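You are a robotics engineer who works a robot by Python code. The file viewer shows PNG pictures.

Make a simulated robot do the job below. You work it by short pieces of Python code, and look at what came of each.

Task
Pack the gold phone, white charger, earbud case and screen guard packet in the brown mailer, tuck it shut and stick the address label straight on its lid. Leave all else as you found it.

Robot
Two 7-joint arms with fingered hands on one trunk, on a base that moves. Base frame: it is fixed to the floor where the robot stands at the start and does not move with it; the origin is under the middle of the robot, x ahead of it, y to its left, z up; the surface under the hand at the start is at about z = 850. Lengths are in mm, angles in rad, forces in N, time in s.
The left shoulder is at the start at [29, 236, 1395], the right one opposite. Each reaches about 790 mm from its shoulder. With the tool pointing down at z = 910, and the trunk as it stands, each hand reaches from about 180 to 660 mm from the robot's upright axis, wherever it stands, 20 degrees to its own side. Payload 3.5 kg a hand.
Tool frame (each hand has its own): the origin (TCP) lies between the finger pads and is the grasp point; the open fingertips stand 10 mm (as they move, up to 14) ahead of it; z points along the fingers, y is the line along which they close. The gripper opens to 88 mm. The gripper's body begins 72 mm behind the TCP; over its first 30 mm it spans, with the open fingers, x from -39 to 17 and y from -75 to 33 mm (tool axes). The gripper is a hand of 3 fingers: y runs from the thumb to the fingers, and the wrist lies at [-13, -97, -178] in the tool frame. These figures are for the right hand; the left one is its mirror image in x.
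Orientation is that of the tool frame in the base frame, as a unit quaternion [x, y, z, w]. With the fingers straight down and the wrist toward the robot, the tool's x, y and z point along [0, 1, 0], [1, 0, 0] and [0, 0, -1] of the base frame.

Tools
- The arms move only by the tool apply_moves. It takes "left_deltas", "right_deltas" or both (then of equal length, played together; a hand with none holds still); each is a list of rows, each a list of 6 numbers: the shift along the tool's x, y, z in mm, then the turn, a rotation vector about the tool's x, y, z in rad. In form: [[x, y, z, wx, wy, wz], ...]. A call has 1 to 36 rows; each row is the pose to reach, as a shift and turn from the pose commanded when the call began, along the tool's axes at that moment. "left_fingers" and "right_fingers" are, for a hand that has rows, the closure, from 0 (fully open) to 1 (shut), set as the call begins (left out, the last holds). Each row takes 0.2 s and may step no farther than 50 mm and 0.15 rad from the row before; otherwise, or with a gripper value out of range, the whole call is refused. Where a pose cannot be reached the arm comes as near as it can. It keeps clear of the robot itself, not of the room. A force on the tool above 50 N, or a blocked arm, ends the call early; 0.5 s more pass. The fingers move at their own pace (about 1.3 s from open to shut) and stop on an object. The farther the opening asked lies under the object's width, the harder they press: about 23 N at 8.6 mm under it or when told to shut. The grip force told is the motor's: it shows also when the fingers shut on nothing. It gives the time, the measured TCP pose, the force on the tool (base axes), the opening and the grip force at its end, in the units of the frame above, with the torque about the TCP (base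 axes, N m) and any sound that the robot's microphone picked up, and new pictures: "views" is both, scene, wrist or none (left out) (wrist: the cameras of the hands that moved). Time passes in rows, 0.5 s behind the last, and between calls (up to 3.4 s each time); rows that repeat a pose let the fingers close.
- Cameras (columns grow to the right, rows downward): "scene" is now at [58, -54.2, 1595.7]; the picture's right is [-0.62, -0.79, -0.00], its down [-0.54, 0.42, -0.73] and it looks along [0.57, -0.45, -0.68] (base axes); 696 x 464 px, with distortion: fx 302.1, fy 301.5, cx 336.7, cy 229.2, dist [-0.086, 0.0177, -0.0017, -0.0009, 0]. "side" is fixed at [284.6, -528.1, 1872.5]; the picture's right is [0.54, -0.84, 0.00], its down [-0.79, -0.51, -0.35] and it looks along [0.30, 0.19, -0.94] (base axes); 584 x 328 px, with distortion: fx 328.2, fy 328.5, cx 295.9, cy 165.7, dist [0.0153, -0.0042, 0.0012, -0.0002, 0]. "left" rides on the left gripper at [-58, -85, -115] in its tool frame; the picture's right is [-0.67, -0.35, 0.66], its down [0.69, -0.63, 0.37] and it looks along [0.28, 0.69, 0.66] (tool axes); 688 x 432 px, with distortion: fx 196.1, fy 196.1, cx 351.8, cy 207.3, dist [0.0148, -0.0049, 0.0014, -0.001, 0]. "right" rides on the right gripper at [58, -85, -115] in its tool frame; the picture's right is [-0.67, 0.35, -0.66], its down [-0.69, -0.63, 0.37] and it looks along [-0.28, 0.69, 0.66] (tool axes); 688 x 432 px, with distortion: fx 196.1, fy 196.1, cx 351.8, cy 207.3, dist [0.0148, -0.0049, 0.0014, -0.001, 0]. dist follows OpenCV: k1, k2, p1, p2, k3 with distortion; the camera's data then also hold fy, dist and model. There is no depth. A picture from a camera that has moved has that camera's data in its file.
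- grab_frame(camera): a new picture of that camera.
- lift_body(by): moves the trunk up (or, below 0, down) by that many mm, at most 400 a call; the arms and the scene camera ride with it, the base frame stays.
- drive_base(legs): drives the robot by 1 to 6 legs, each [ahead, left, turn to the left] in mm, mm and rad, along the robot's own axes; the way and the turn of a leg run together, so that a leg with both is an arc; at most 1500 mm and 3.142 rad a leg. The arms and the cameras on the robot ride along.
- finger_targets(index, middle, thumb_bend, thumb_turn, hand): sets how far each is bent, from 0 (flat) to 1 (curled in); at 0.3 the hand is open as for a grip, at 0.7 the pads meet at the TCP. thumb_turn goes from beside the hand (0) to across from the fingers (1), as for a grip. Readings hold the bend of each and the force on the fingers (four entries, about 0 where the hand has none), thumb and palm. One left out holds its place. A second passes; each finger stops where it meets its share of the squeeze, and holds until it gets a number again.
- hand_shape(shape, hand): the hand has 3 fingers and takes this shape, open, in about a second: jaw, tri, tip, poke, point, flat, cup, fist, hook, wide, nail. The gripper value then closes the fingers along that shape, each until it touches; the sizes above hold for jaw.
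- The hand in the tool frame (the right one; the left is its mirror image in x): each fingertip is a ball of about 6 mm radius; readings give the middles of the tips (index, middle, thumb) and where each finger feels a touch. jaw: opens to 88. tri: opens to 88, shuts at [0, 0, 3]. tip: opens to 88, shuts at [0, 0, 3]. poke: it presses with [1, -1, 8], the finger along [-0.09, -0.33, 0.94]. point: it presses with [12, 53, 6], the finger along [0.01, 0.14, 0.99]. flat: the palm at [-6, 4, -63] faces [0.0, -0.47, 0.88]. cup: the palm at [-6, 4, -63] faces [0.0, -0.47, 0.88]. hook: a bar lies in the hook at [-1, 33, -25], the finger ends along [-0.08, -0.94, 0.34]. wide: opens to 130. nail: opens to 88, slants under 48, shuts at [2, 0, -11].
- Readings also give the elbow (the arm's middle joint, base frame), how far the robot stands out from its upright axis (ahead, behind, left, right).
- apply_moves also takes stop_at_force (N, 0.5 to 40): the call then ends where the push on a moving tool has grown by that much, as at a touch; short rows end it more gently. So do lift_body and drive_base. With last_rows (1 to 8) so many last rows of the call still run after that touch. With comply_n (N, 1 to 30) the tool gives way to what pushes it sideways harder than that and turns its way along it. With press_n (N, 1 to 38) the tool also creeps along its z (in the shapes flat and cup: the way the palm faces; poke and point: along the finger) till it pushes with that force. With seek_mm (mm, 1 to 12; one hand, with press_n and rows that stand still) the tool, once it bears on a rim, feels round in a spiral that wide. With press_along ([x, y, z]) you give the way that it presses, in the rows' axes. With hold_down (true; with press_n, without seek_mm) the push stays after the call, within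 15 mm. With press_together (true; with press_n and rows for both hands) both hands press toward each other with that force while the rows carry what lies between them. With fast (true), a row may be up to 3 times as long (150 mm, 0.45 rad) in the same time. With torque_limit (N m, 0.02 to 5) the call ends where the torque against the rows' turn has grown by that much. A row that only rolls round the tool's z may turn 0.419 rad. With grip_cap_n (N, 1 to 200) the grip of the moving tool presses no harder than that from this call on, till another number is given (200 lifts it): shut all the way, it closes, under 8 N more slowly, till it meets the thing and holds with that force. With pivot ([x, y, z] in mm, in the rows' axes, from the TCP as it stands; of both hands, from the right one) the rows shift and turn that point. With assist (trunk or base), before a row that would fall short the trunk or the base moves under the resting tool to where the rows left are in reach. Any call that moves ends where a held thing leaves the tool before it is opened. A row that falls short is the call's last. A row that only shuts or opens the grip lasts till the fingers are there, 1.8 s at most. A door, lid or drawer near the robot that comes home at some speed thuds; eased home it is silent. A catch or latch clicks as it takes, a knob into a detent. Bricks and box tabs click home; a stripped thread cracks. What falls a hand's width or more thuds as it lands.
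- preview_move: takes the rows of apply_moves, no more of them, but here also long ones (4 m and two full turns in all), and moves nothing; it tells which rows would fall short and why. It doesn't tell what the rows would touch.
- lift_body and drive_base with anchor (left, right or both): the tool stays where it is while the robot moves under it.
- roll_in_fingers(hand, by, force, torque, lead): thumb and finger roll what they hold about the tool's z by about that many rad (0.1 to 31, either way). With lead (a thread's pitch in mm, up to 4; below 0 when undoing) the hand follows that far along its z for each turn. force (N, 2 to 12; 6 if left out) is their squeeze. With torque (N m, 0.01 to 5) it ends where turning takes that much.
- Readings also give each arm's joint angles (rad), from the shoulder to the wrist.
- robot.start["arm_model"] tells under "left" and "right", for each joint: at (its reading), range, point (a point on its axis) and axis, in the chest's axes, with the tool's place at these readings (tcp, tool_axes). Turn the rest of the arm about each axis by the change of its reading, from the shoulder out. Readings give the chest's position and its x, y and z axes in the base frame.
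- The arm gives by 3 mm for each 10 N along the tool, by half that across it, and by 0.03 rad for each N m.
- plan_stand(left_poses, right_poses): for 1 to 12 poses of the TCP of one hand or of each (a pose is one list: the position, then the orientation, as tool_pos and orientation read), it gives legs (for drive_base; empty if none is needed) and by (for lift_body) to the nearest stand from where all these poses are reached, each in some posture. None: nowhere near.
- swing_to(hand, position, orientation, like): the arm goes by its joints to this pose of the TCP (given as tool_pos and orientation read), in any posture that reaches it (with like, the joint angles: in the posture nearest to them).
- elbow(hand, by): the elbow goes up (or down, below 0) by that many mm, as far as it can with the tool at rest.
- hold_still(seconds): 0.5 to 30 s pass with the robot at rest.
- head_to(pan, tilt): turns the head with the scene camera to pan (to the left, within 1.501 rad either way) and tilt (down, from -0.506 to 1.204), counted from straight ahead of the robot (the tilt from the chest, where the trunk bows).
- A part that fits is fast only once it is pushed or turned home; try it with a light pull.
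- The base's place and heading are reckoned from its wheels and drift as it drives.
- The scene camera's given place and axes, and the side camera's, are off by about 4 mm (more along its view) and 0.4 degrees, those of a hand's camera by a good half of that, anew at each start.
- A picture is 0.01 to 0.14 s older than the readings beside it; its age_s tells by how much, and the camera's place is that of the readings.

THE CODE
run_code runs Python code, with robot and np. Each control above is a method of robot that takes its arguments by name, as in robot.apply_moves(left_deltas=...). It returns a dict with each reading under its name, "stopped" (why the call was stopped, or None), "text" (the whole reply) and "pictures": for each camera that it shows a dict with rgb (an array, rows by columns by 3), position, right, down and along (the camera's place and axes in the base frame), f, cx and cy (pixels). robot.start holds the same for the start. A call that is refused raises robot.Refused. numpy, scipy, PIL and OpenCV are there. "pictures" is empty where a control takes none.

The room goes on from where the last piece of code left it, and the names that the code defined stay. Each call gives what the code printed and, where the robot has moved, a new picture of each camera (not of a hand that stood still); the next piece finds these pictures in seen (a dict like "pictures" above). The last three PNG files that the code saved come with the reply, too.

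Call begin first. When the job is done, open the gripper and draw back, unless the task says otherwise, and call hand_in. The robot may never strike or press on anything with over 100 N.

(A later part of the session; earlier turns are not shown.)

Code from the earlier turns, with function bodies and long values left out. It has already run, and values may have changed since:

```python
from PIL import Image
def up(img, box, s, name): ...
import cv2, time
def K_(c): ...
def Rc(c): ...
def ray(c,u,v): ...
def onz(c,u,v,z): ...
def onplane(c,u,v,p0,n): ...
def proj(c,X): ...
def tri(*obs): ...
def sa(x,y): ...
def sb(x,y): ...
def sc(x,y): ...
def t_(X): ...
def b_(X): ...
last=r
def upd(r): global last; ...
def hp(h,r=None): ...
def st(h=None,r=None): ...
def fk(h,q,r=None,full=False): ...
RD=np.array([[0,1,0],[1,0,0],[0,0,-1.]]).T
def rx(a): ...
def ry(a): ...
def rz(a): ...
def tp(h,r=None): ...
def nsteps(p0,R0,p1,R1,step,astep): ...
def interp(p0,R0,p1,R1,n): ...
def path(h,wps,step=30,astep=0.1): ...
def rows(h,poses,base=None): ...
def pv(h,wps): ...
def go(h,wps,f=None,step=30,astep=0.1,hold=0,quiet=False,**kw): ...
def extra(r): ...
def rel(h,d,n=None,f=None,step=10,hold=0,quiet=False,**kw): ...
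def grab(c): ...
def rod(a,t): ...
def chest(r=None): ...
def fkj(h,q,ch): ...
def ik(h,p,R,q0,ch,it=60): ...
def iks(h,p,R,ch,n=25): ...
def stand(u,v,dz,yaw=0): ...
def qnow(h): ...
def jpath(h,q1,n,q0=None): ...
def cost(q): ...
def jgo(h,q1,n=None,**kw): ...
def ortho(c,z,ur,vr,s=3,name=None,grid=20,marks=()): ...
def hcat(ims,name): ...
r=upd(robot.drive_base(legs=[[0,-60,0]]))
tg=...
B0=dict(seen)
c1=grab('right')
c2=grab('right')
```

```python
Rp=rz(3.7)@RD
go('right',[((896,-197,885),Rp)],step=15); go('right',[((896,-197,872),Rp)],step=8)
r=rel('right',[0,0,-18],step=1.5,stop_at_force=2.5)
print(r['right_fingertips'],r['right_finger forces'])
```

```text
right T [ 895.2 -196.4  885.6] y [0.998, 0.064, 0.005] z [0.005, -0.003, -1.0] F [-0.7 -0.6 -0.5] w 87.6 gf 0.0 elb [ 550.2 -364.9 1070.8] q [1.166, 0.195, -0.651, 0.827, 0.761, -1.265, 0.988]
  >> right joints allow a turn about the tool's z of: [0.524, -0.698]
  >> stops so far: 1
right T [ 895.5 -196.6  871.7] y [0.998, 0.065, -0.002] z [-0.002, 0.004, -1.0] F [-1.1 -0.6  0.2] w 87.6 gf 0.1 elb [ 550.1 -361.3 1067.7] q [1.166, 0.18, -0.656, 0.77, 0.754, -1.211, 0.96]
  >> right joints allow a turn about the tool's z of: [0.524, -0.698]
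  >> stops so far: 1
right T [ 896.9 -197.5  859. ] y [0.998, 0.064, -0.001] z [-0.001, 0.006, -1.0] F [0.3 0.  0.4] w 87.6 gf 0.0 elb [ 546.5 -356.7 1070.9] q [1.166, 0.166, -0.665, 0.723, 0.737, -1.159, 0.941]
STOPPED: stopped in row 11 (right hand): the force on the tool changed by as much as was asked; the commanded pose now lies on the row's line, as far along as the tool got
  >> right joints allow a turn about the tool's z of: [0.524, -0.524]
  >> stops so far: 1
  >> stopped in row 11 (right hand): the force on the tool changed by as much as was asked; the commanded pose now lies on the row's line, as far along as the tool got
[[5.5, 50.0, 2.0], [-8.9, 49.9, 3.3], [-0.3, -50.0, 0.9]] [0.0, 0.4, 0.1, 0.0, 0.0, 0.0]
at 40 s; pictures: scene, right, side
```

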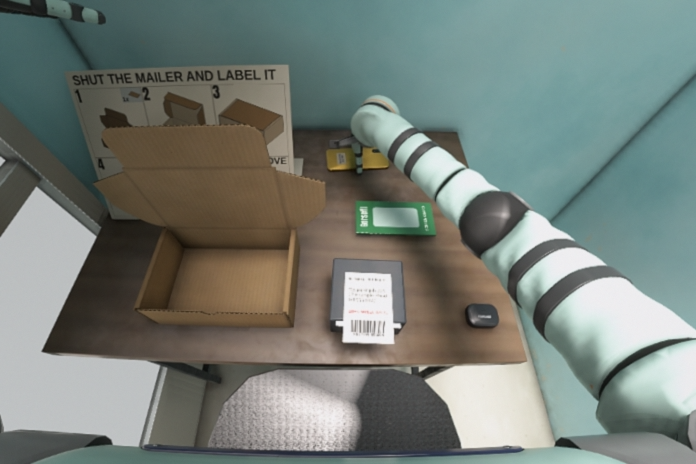

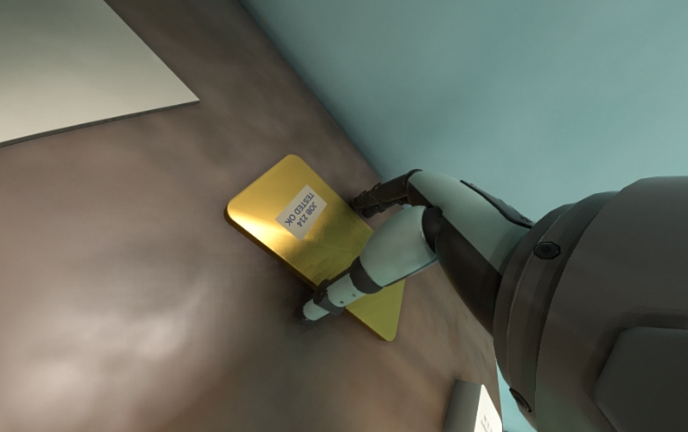

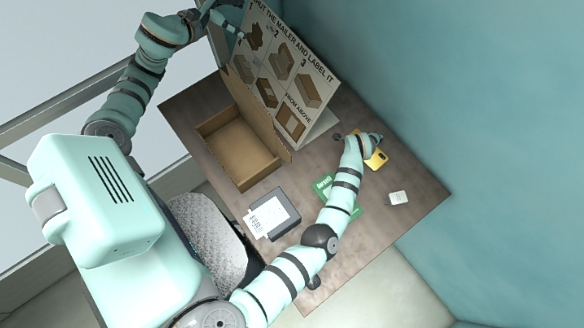

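```python
go('right',[((896.5,-197.5,859),rz(3.7)@ry(-1.0)@RD)],quiet=True)
r=upd(robot.apply_moves(right_deltas=[[0]*6]*8,right_fingers=1.0,grip_cap_n=14,press_n=3)); st('right'); extra(r)
print(r['right_fingertips'],r['right_finger forces'])
r=rel('right',[0,0,24],step=4)
print(r['right_fingertips'],r['right_finger forces'])
```

```text
right T [ 893.9 -197.8  859.1] y [0.997, 0.071, 0.01] z [0.01, -0.007, -1.0] F [-1.2  0.   2.7] w 67.5 gf 14.1 elb [ 545.4 -357.2 1067.3] q [1.15, 0.173, -0.674, 0.756, 0.717, -1.164, 0.951]
  >> right joints allow a turn about the tool's z of: [0.524, -0.698]
  >> stops so far: 1
[[4.8, 39.6, 3.5], [-8.7, 40.2, 2.0], [-0.1, -39.4, 2.6]] [8.7, 4.8, 0.0, 0.1, 14.5, 0.0]
right T [ 895.9 -197.8  876.3] y [0.997, 0.071, 0.01] z [0.01, -0.007, -1.0] F [-1.   0.1 -0.1] w 23.1 gf 13.8 elb [ 547.7 -368.3 1064.3] q [1.15, 0.192, -0.651, 0.824, 0.737, -1.237, 0.972]
STOPPED: stopped in row 6 (right hand): the held thing left the tool; the commanded pose is now the measured one
  >> right joints allow a turn about the tool's z of: [0.524, -0.698]
  >> stops so far: 1
  >> stopped in row 6 (right hand): the held thing left the tool; the commanded pose is now the measured one
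[[3.4, 9.1, 0.1], [-9.0, 16.7, 2.0], [1.0, -3.5, -1.8]] [0.0, 0.0, 0.0, 0.0, 0.0, 0.1]
at 45 s; pictures: scene, right, side
```

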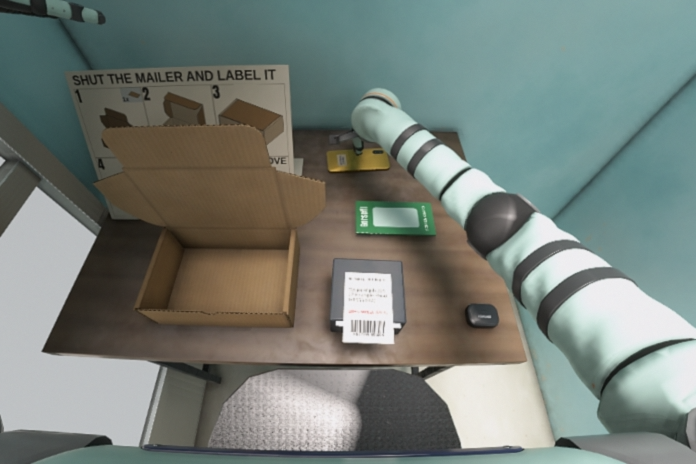

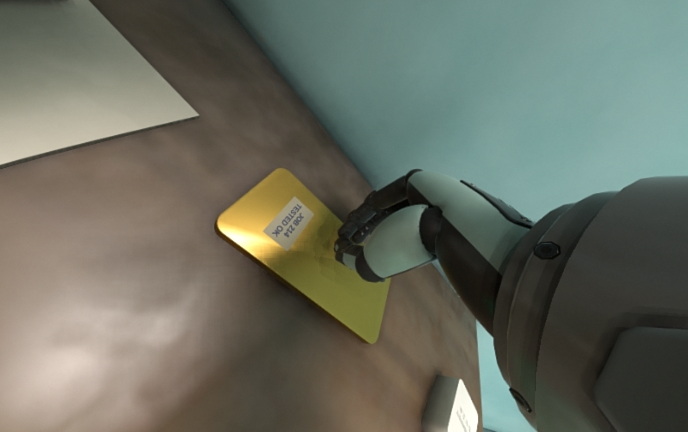

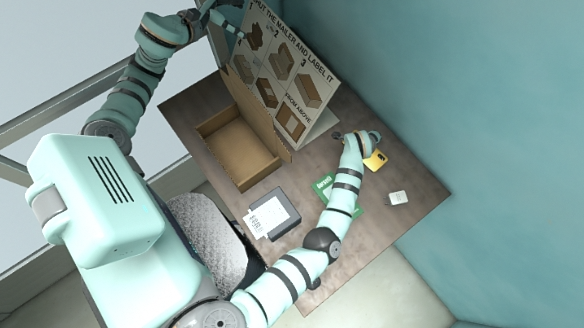

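```python
r=rel('right',[0,0,20],step=10); r=rel('right',[0,0,10],step=10,f=0.0,hold=6)
c1=grab('right')
go('right',[((850,-300,885),RD)],step=25) if False else None
hcat([ortho(c,858,(830,960),(-300,-100),4,grid=20) for c in [c1]],'a.png')
up(c1['rgb'],(180,130,420,360),5,'b.png')
```

```text
right T [ 894.1 -198.   897.6] y [0.997, 0.073, 0.015] z [0.016, -0.005, -1.0] F [ 0.2 -0.7 -0.3] w 0.0 gf 14.4 elb [ 550. -368. 1071.] q [1.157, 0.208, -0.627, 0.88, 0.763, -1.311, 0.99]
  >> right joints allow a turn about the tool's z of: [0.698, -0.873]
  >> stops so far: 1
right T [ 893.7 -197.9  906.8] y [0.997, 0.071, 0.014] z [0.014, -0.004, -1.0] F [-0.3 -0.2 -0.2] w 80.9 gf 0.1 elb [ 551.5 -370.  1069.6] q [1.162, 0.213, -0.614, 0.902, 0.775, -1.346, 0.998]
  >> right joints allow a turn about the tool's z of: [0.698, -0.873]
  >> stops so far: 1
at 48 s; pictures: scene, right, side, a.png, b.png
```

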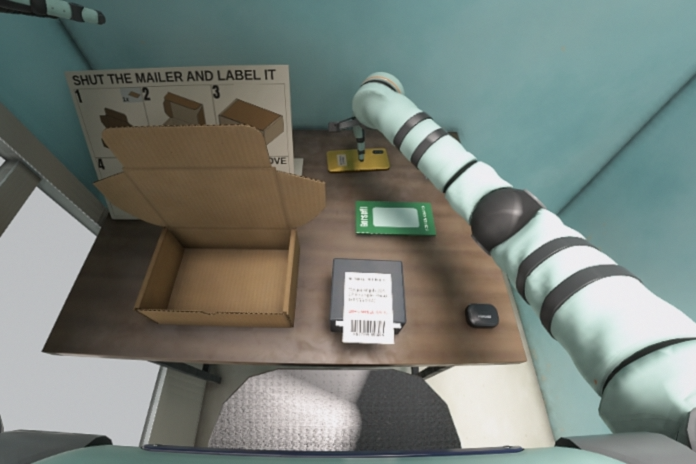

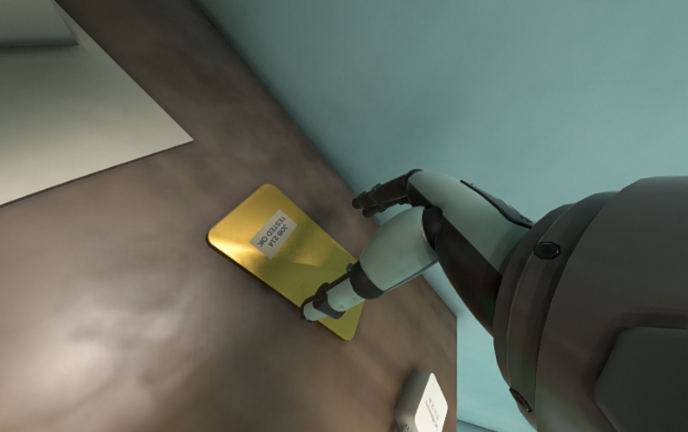

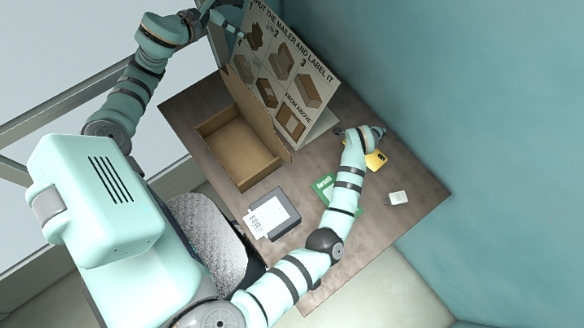

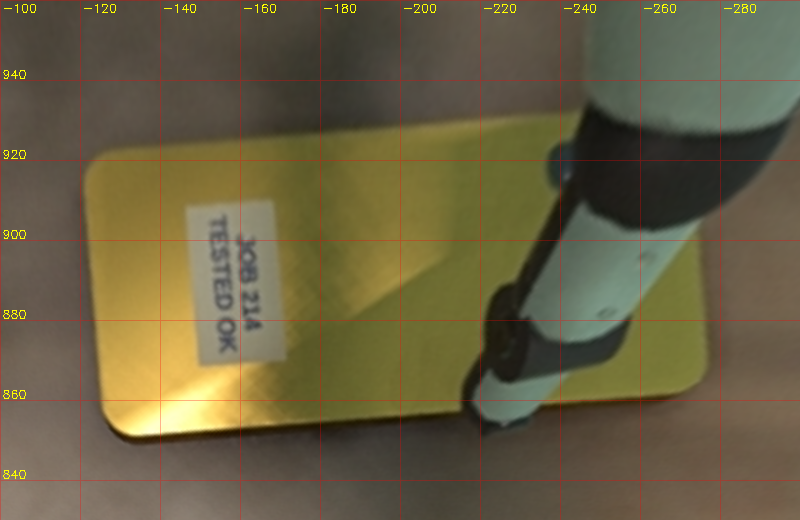

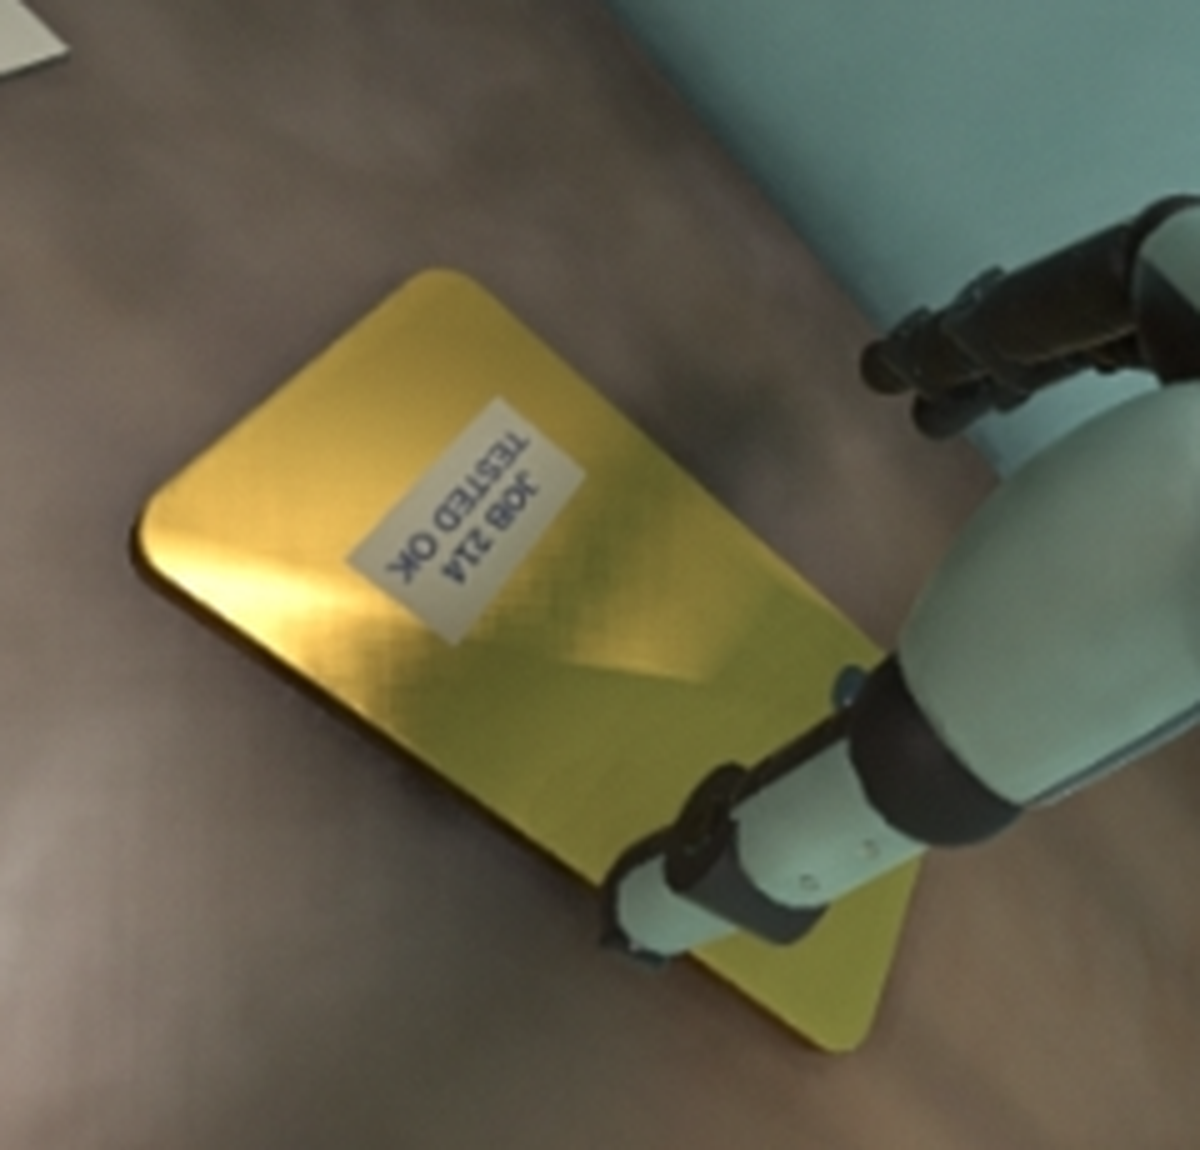

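```python
ims=[]
for sh in ['jaw','tri','tip','nail']:
    r=upd(robot.hand_shape(shape=sh,hand='right'))
    print(sh,r['right_grip_width'],r['right_fingertips'],r['right_bend'])
    r=upd(robot.apply_moves(right_deltas=[[0]*6]*3,right_fingers=0.2))
    print('   ',r['right_grip_width'],r['right_fingertips'],r['right_bend'])
    c=grab('right'); ims.append(cv2.resize(c['rgb'][150:340,280:470],None,fx=3.5,fy=3.5,interpolation=cv2.INTER_CUBIC))
Image.fromarray(np.vstack([np.hstack(ims[:2]),np.hstack(ims[2:])])).save('a.png')
```

```text
jaw 80.9 [[4.8, 47.9, 2.7], [-8.9, 51.4, 3.5], [0.8, -50.2, 0.6]] [0.31, 0.3, 0.35, 0.97]
    69.6 [[4.7, 40.6, 3.3], [-9.7, 40.4, 3.5], [0.3, -41.5, 2.1]] [0.38, 0.38, 0.38, 0.99]
tri 86.9 [[7.5, 49.0, 3.2], [-6.8, 49.1, 2.7], [-0.2, -49.9, 0.8]] [0.31, 0.31, 0.33, 0.98]
    71.6 [[7.4, 38.7, 4.8], [-6.4, 42.5, 3.0], [-0.5, -42.2, 2.6]] [0.37, 0.38, 0.4, 0.99]
tip 81.7 [[1.4, 48.6, 2.0], [-6.9, -3.3, -37.8], [0.0, -48.9, 1.5]] [0.3, 0.92, 0.35, 0.98]
    71.6 [[0.3, 41.6, 4.4], [-6.7, -3.5, -38.6], [0.1, -41.7, 1.9]] [0.37, 0.93, 0.39, 0.99]
nail 83.7 [[1.0, 45.6, 3.6], [-6.7, -3.5, -38.6], [0.2, -49.8, 0.6]] [0.32, 0.93, 0.33, 0.98]
    70.7 [[-0.1, 41.3, 3.2], [-7.1, -3.0, -40.4], [0.9, -41.1, 1.8]] [0.38, 0.93, 0.39, 1.0]
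at 59 s; pictures: scene, right, side, a.png
```

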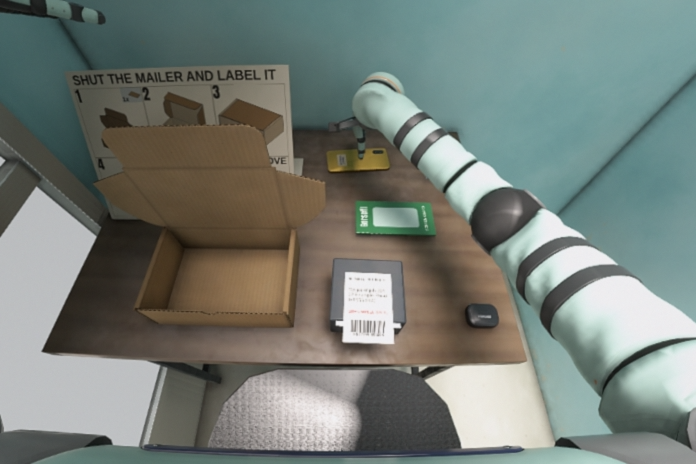

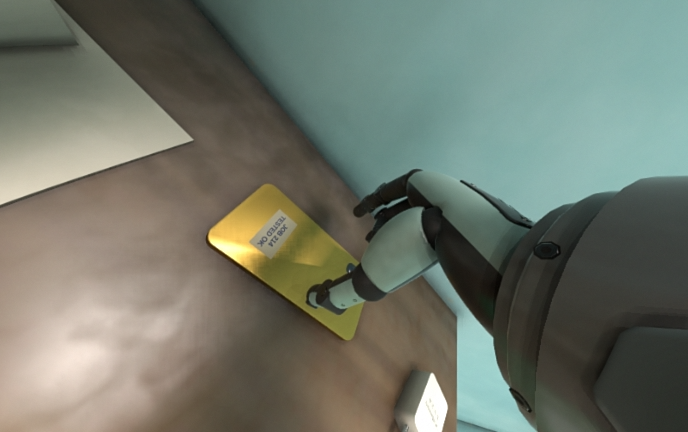

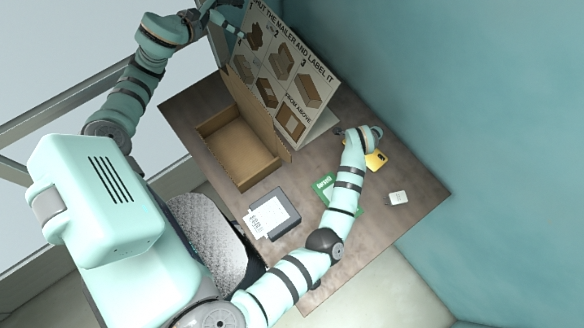

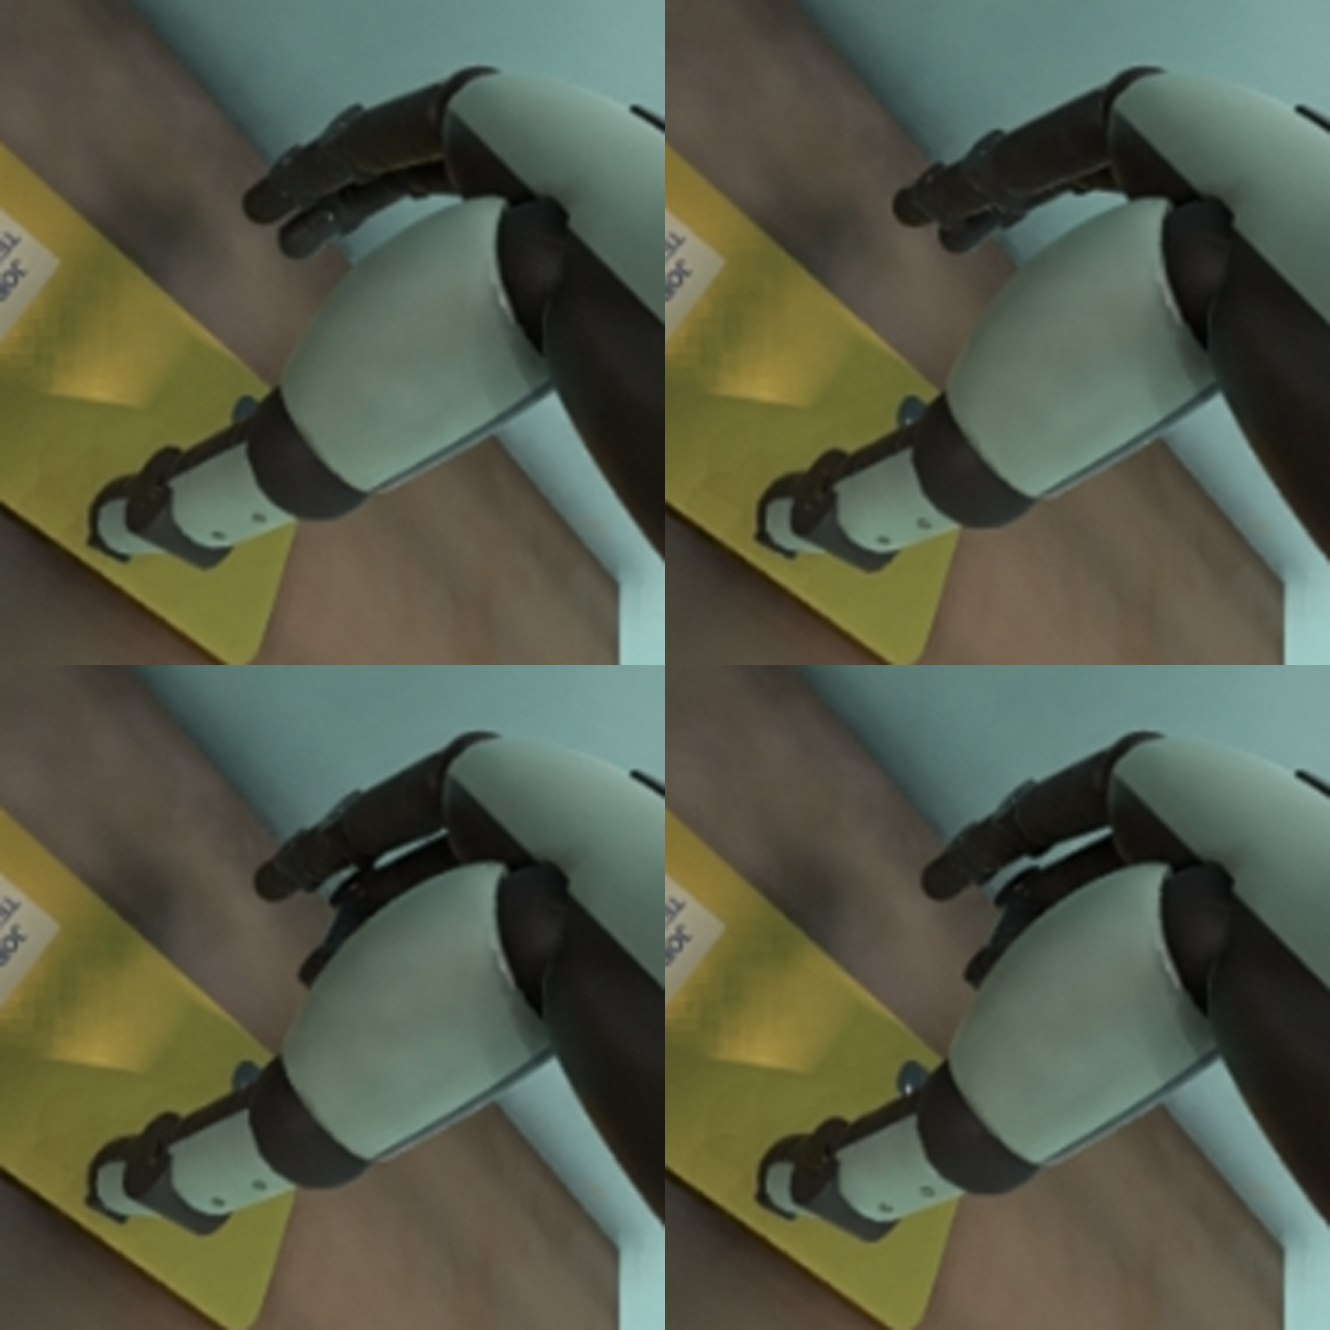

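```python
def tipsT(h,r=None):
    r=r or last; p,R=tp(h,r); return np.array([p+R@np.array(t) for t in r[h+'_fingertips']])
def fs(h,r=None):
    r=r or last; print('  tips',np.round(tipsT(h,r),1).tolist(),'ff',r[h+'_finger forces'],'w',r[h+'_grip_width'],'gf',r[h+'_grip_force'],'F',t_(r[h+'_contact_force']),'M',np.round(t_(r[h+'_ft_torque']),2).tolist())
r=upd(robot.hand_shape(shape='jaw',hand='right'))
Rp=rz(4.3)@ry(-1.0)@RD
go('right',[((892.5,-197.5,866),Rp)],step=10,f=0.0,quiet=True); fs('right')
r=rel('right',[0,0,-12],step=1.5,stop_at_force=2.5,quiet=True); fs('right')
r=upd(robot.apply_moves(right_deltas=[[0]*6]*10,press_n=8)); fs('right')
r=upd(robot.apply_moves(right_deltas=[[0]*6]*12,right_fingers=1.0,grip_cap_n=8,press_n=8)); fs('right'); extra(r)
r=upd(robot.apply_moves(right_deltas=[[0]*6]*6,press_n=8)); fs('right'); st('right')
```

```text
tips [[941.6, -188.8, 865.3], [943.6, -203.0, 863.3], [843.8, -200.3, 864.8]] ff [0.0, 0.0, 0.1, 0.0, 0.0, 0.0] w 81.8 gf 0.1 F [-0.7 -0.4  0.3] M [-0.04, -0.0, -0.01]
  tips [[940.8, -189.7, 858.3], [942.9, -203.9, 856.3], [841.9, -202.0, 857.7]] ff [0.0, 0.3, 0.0, 0.0, 0.0, 0.0] w 86.4 gf 0.1 F [0.3 0.2 0.6] M [-0.01, 0.02, 0.0]
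  tips [[942.6, -189.0, 857.5], [945.3, -202.7, 856.9], [843.8, -201.6, 855.9]] ff [0.0, 7.6, 0.1, 0.0, 1.6, 0.1] w 80.9 gf 0.1 F [-2.1 -3.2  9.3] M [-0.07, -0.35, -0.15]
  tips [[928.2, -189.6, 856.4], [932.6, -204.2, 857.1], [849.1, -200.4, 856.8]] ff [5.5, 3.5, 0.0, 0.0, 10.0, 0.1] w 67.6 gf 7.9 F [ 0.2 -0.7  9. ] M [-0.04, 0.09, 0.02]
  >> right joints allow a turn about the tool's z of: [0.524, -0.698]
  >> stops so far: 1
  tips [[928.2, -189.6, 856.4], [932.6, -204.2, 857.1], [849.1, -200.4, 856.8]] ff [5.5, 3.7, 0.0, 0.0, 10.0, 0.0] w 67.4 gf 8.2 F [ 1.  -0.7  8.3] M [-0.03, -0.01, 0.0]
right T [ 893.  -197.7  859.1] y [0.997, 0.081, 0.019] z [0.019, -0.0, -1.0] F [ 1.  -0.7  8.3] w 67.4 gf 8.2 elb [ 541.  -362.2 1060.3] q [1.136, 0.171, -0.653, 0.768, 0.703, -1.159, 0.935]
at 70 s; pictures: scene, right, side
```

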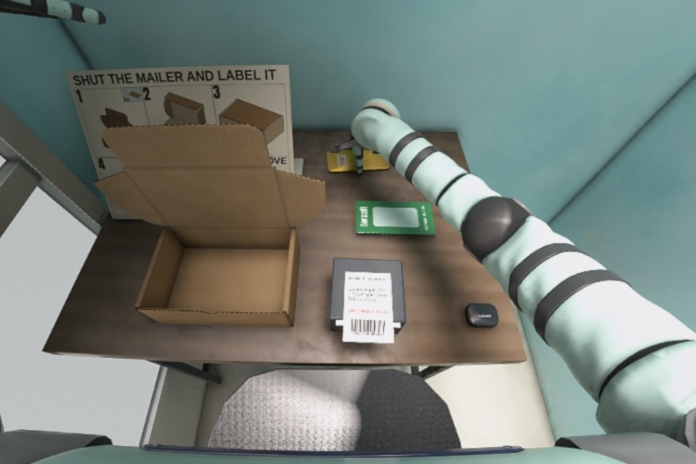

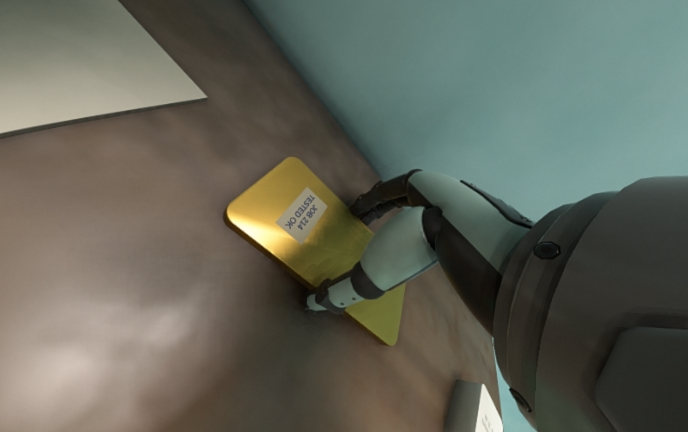

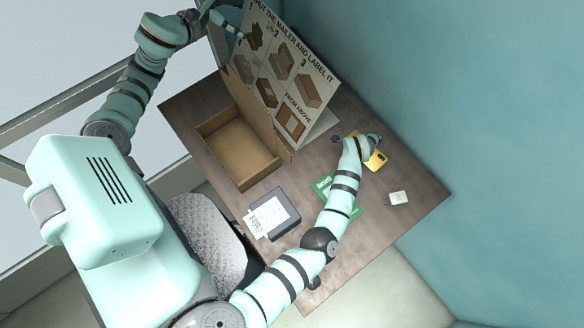

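```python
c0=grab('right')
for k in range(3):
    r=rel('right',[0,0,3],n=3,hold=3,quiet=True); fs('right'); print(tp('right')[0],r['stopped'])
    if r['stopped']: break
c1=grab('right')
hcat([cv2.resize(c['rgb'][140:360,210:420],None,fx=3.5,fy=3.5,interpolation=cv2.INTER_CUBIC) for c in (c0,c1)],'a.png')
```

```text
tips [[928.4, -189.4, 856.5], [931.8, -204.6, 856.8], [850.4, -201.9, 856.0]] ff [6.4, 3.0, 0.1, 0.1, 9.6, 0.0] w 66.3 gf 8.4 F [0.4 0.3 3.2] M [-0.03, 0.01, -0.01]
[ 893.2 -197.4  859.2] None
  tips [[929.3, -190.3, 857.4], [932.6, -205.5, 857.7], [851.3, -202.8, 857.1]] ff [6.8, 1.3, 0.0, 0.0, 8.3, 0.1] w 66.4 gf 8.4 F [-0.5 -0.4 -1.6] M [0.0, -0.01, 0.01]
[ 894.  -198.3  860.2] None
  tips [[927.4, -189.2, 860.4], [930.8, -204.4, 860.7], [849.4, -201.6, 860.1]] ff [6.9, 1.3, 0.1, 0.1, 8.2, 0.0] w 66.4 gf 8.2 F [-0.1  0.5 -0.1] M [0.03, -0.01, 0.02]
[ 892.1 -197.2  863.2] None
at 74 s; pictures: scene, right, side, a.png
```

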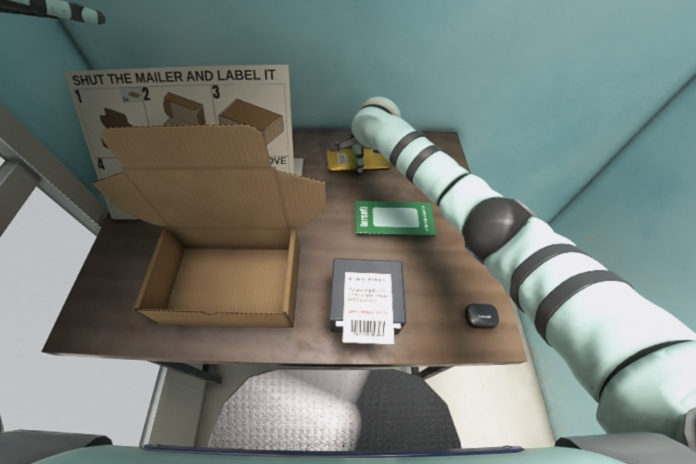

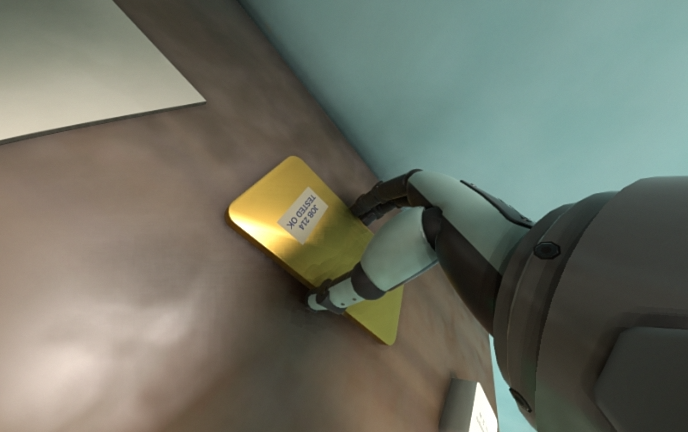

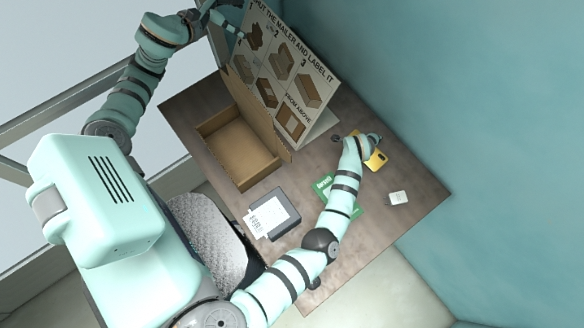

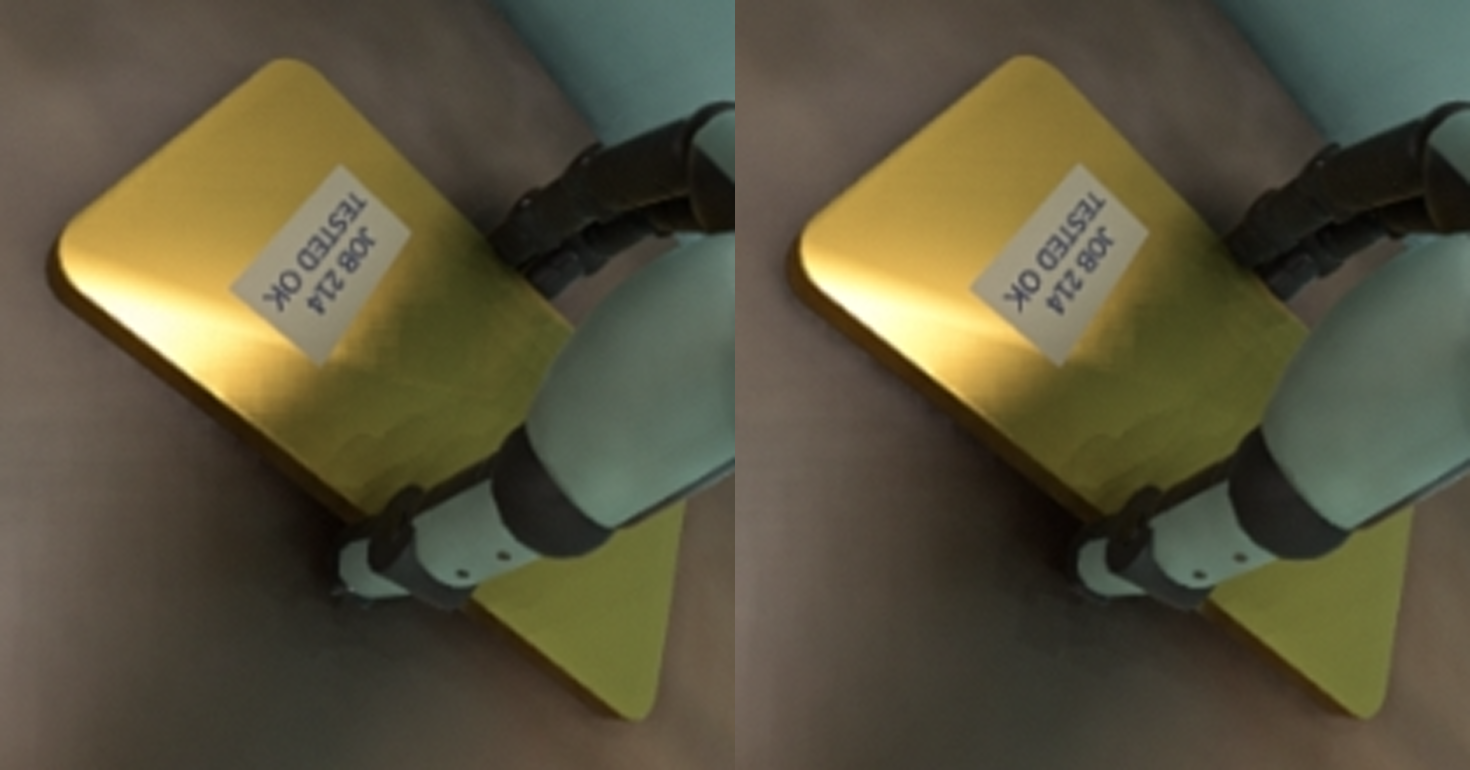

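```python
def shift(ca,cb,box):
    a=cv2.cvtColor(ca['rgb'],cv2.COLOR_RGB2GRAY).astype(np.float32); b=cv2.cvtColor(cb['rgb'],cv2.COLOR_RGB2GRAY).astype(np.float32)
    x0,y0,x1,y1=box; W=np.array([[1,0,x0],[0,1,y0]],np.float32)
    try: _,W=cv2.findTransformECC(a[y0:y1,x0:x1],b,W,cv2.MOTION_TRANSLATION)
    except Exception as e: return None
    return np.round(W[:,2]-[x0,y0],2).tolist()
bx=(275,183,332,248)
r=upd(robot.hold_still(seconds=10)); fs('right'); c2=grab('right'); print(shift(c1,c2,bx))
p,R=tp('right')
ps=[(p+np.array(d),R) for d in [(0,0,3),(0,0,0),(0,0,4),(0,0,0),(0,-12,1),(0,0,1),(-12,0,1),(0,0,1),(0,0,1)]]
r=upd(robot.apply_moves(right_deltas=rows('right',ps))); fs('right'); print(r['stopped']); c3=grab('right'); print(shift(c1,c3,bx))
r=upd(robot.hold_still(seconds=10)); fs('right'); c4=grab('right'); print(shift(c1,c4,bx))
```

```text
tips [[928.8, -189.1, 861.2], [930.1, -203.1, 860.2], [849.2, -200.6, 860.3]] ff [7.0, 1.1, 0.0, 0.0, 7.9, 0.0] w 65.1 gf 8.0 F [-0.5 -0.4 -0.9] M [0.0, -0.01, -0.02]
[0.24, -1.39]
  tips [[931.9, -188.7, 861.7], [933.6, -203.8, 862.0], [852.2, -200.3, 860.8]] ff [7.0, 1.3, 0.0, 0.1, 8.3, 0.1] w 65.0 gf 7.8 F [ 0.6 -1.1 -1.5] M [-0.0, -0.02, -0.02]
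None
[0.63, -1.5]
  tips [[931.5, -189.3, 861.9], [933.2, -204.4, 862.2], [851.9, -200.8, 861.0]] ff [7.1, 1.3, 0.0, 0.1, 8.3, 0.0] w 65.0 gf 7.4 F [-0.1 -0.8 -2. ] M [-0.02, 0.02, 0.02]
[0.73, -1.8]
at 96 s; pictures: scene, side
```

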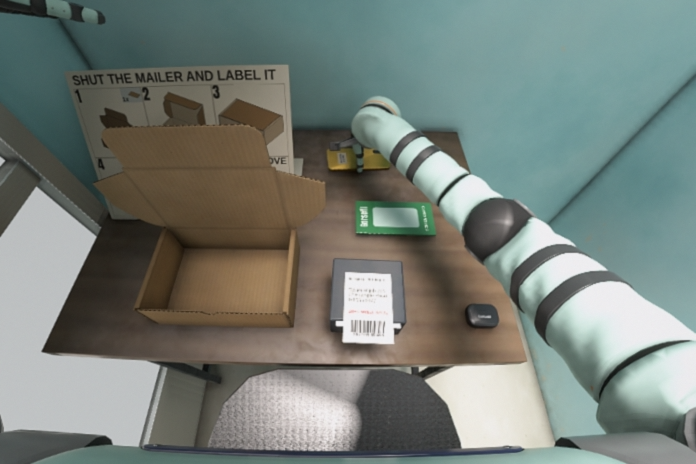

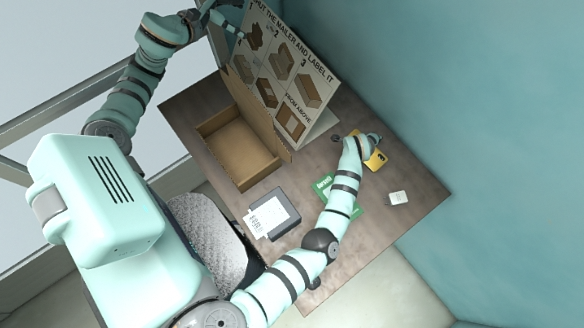

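```python
Rq=ry(-1.0)@RD
r=go('right',[((894,-198,878),None,4),((760,-250,878),Rq,14)],quiet=True); fs('right'); print(r['stopped']); c5=grab('right'); print(shift(c1,c5,bx))
if not r['stopped']:
    r=go('right',[((713,-380,878),Rq,14)]); fs('right'); c6=grab('right'); print(shift(c1,c6,bx))
    hcat([ortho(c,859,(640,800),(-400,-160),3,grid=20) for c in [c5,c6]],'a.png')
```

```text
tips [[796.2, -243.5, 877.1], [797.2, -257.3, 876.8], [715.9, -248.8, 876.0]] ff [6.9, 1.4, 0.0, 0.0, 8.2, 0.0] w 65.0 gf 8.5 F [-0.3  0.3 -1.4] M [-0.02, 0.02, 0.05]
None
[0.04, -1.63]
right T [ 712.3 -382.1  876.7] y [1.0, 0.001, 0.018] z [0.018, 0.002, -1.0] F [ 0.4  0.3 -1.2] w 65.0 gf 8.1 elb [ 386.7 -558.9  976.5] q [0.419, 0.688, -0.382, 1.981, 0.899, -1.669, 1.175]
  >> right joints allow a turn about the tool's z of: [1.745, -5.061]
  >> stops so far: 1
  tips [[749.5, -377.0, 874.9], [750.5, -390.8, 874.6], [669.2, -382.4, 873.8]] ff [6.7, 1.3, 0.0, 0.0, 8.0, 0.1] w 65.0 gf 8.1 F [ 0.4  0.3 -1.2] M [-0.02, 0.0, 0.0]
[1.92, -4.07]
at 103 s; pictures: scene, right, side, a.png
```

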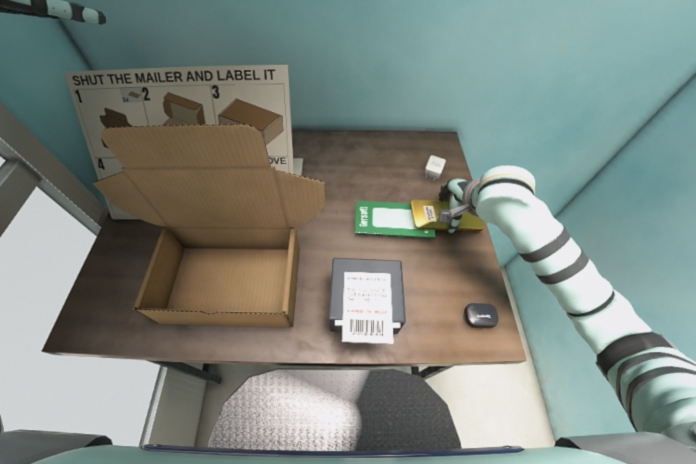

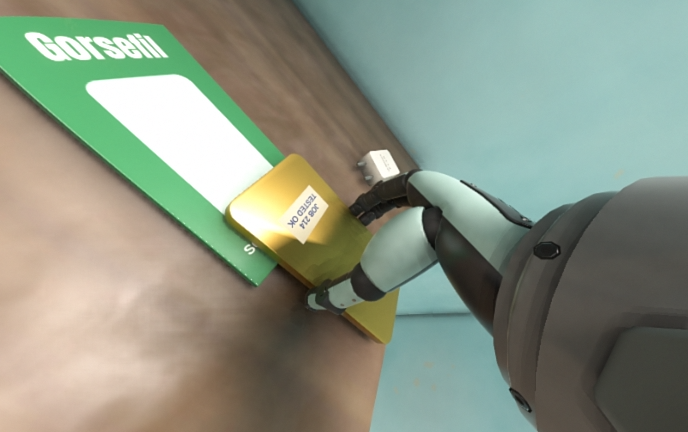

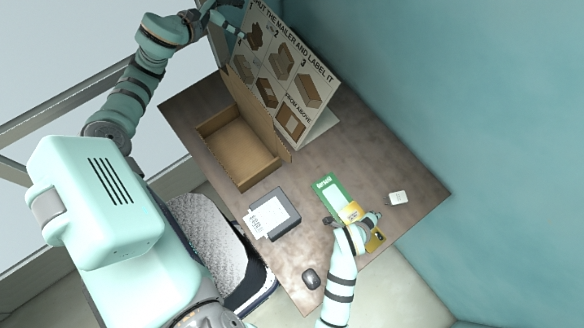

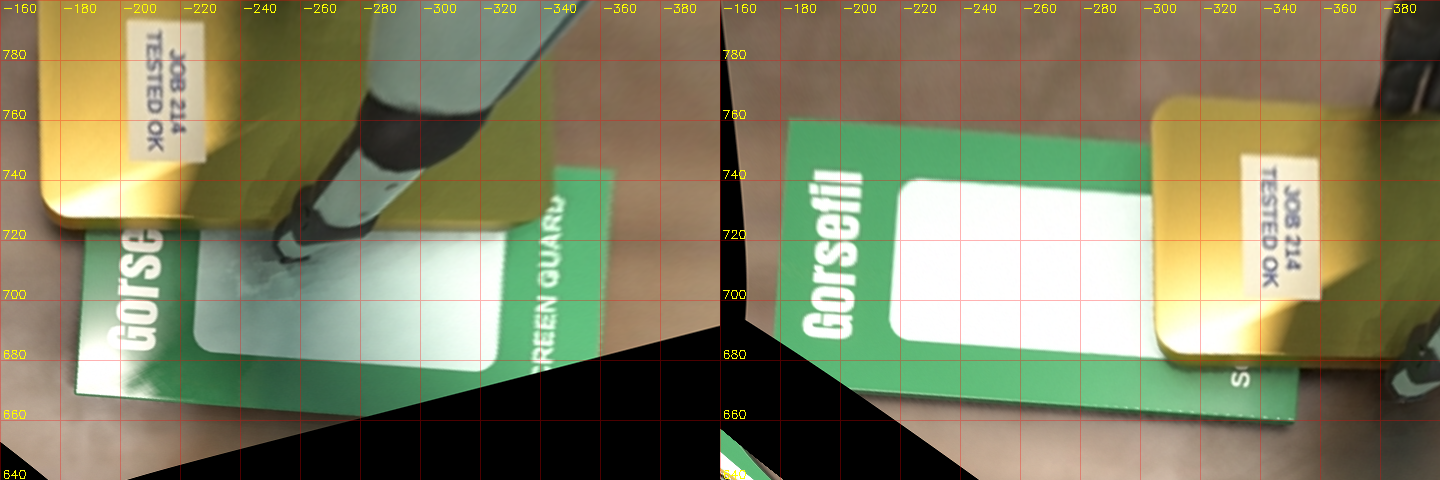

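```python
def b2p(c,X): return proj(c,[b_(X)])[0]
def oz(c,u,v,z): return t_(onz(c,u,v,z))
def triT(*o):
    X,e=tri(*o); return t_(X),e
# matching points from ortho pictures at z=859
for a,b in [((678.5,-322),(None)),]: pass
pa=b2p(c5,(685,-200,859)); 
hcat([ortho(c,z,(640,800),(-400,-160),2,grid=20) for z in (862,) for c in [c5,c6,B0['right']]],'a.png')
hcat([ortho(c,z,(640,800),(-400,-160),2,grid=20) for z in (866,) for c in [c5,c6,B0['right']]],'b.png')
hcat([cv2.resize(c['rgb'][160:240,300:400],None,fx=6,fy=6,interpolation=cv2.INTER_CUBIC) for c in (B0['side'],seen['side'])],'c.png')
```

```text
at 103 s; pictures: a.png, b.png, c.png
```

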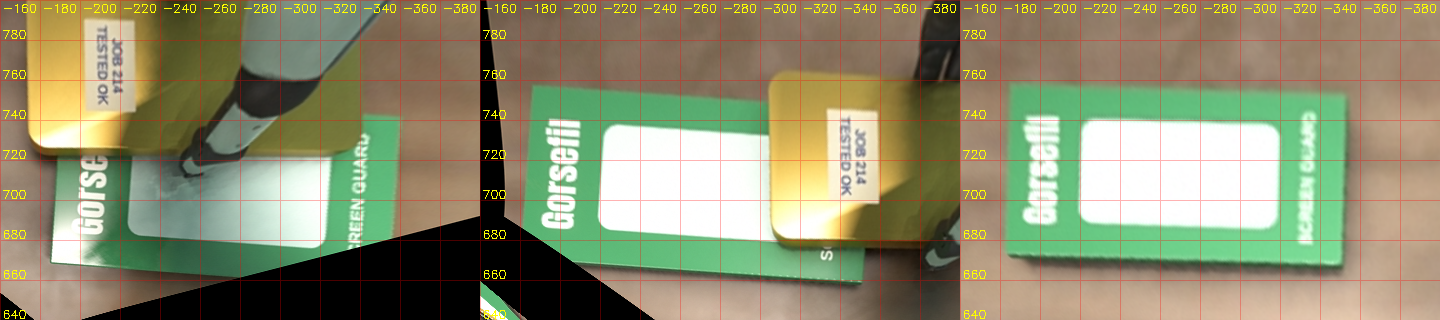

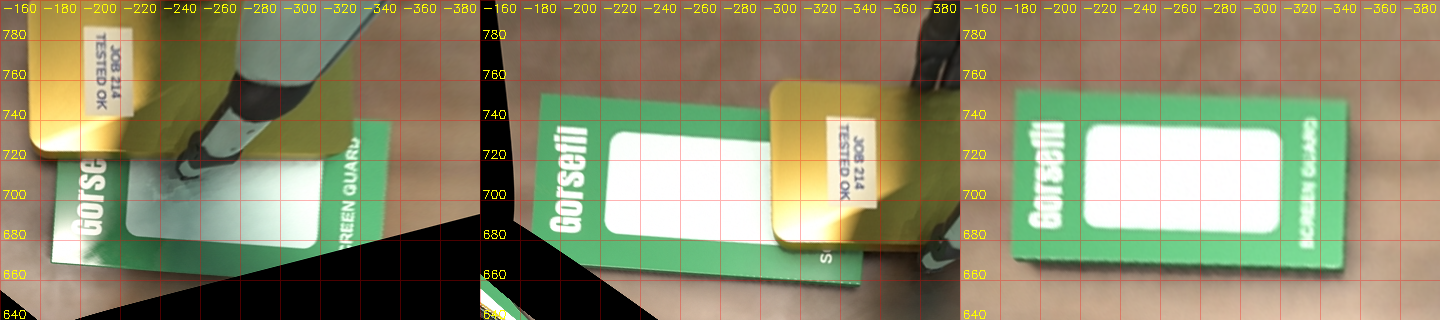

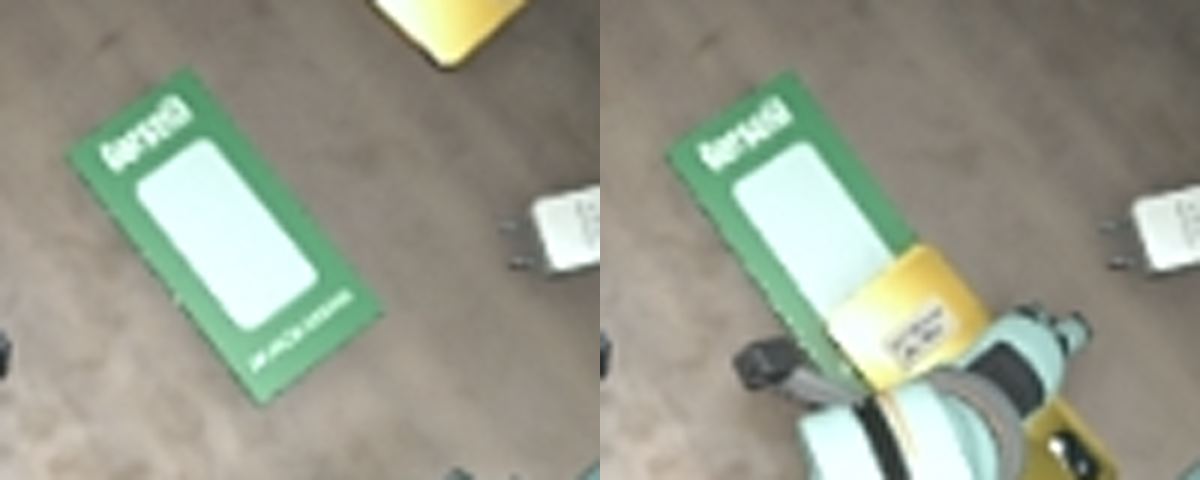

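```python
Rq2=rx(8)@Rq
r=go('right',[((712.5,-381,874),Rq2)],astep=0.025,quiet=True); fs('right'); print(r['stopped'])
r=rel('right',[0,0,-8],step=1,stop_at_force=2.5,quiet=True); fs('right'); print(r['stopped'])
r=upd(robot.apply_moves(right_deltas=[[0]*6]*4,right_fingers=0.0)); fs('right'); extra(r); st('right')
```

```text
tips [[748.9, -374.9, 874.1], [749.8, -388.6, 871.9], [668.6, -379.7, 872.8]] ff [6.9, 1.3, 0.1, 0.1, 8.1, 0.0] w 65.0 gf 7.7 F [ 0.5 -0.  -2.4] M [-0.03, 0.02, 0.0]
None
  tips [[748.2, -376.0, 867.2], [750.0, -390.1, 864.0], [669.2, -380.6, 866.0]] ff [6.7, 1.1, 0.0, 0.0, 7.7, 0.0] w 67.5 gf 8.2 F [-0.4 -0.6 -0.1] M [0.01, 0.0, 0.01]
stopped in row 8 (right hand): the force on the tool changed by as much as was asked; the commanded pose now lies on the row's line, as far along as the tool got
  tips [[760.7, -375.4, 867.6], [762.5, -390.1, 865.1], [662.5, -380.5, 866.3]] ff [0.0, 0.0, 0.0, 0.0, 0.0, 0.0] w 81.3 gf 0.0 F [ 0.1  0.5 -0.3] M [-0.02, -0.03, 0.0]
  >> right joints allow a turn about the tool's z of: [1.745, -4.887]
  >> stops so far: 1
right T [ 712.2 -380.9  868.2] y [1.0, -0.008, 0.015] z [0.016, 0.136, -0.991] F [ 0.1  0.5 -0.3] w 81.3 gf 0.0 elb [ 373.4 -562.7  973.9] q [0.372, 0.693, -0.332, 1.948, 0.942, -1.522, 1.119]
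at 109 s; pictures: scene, right, side
```

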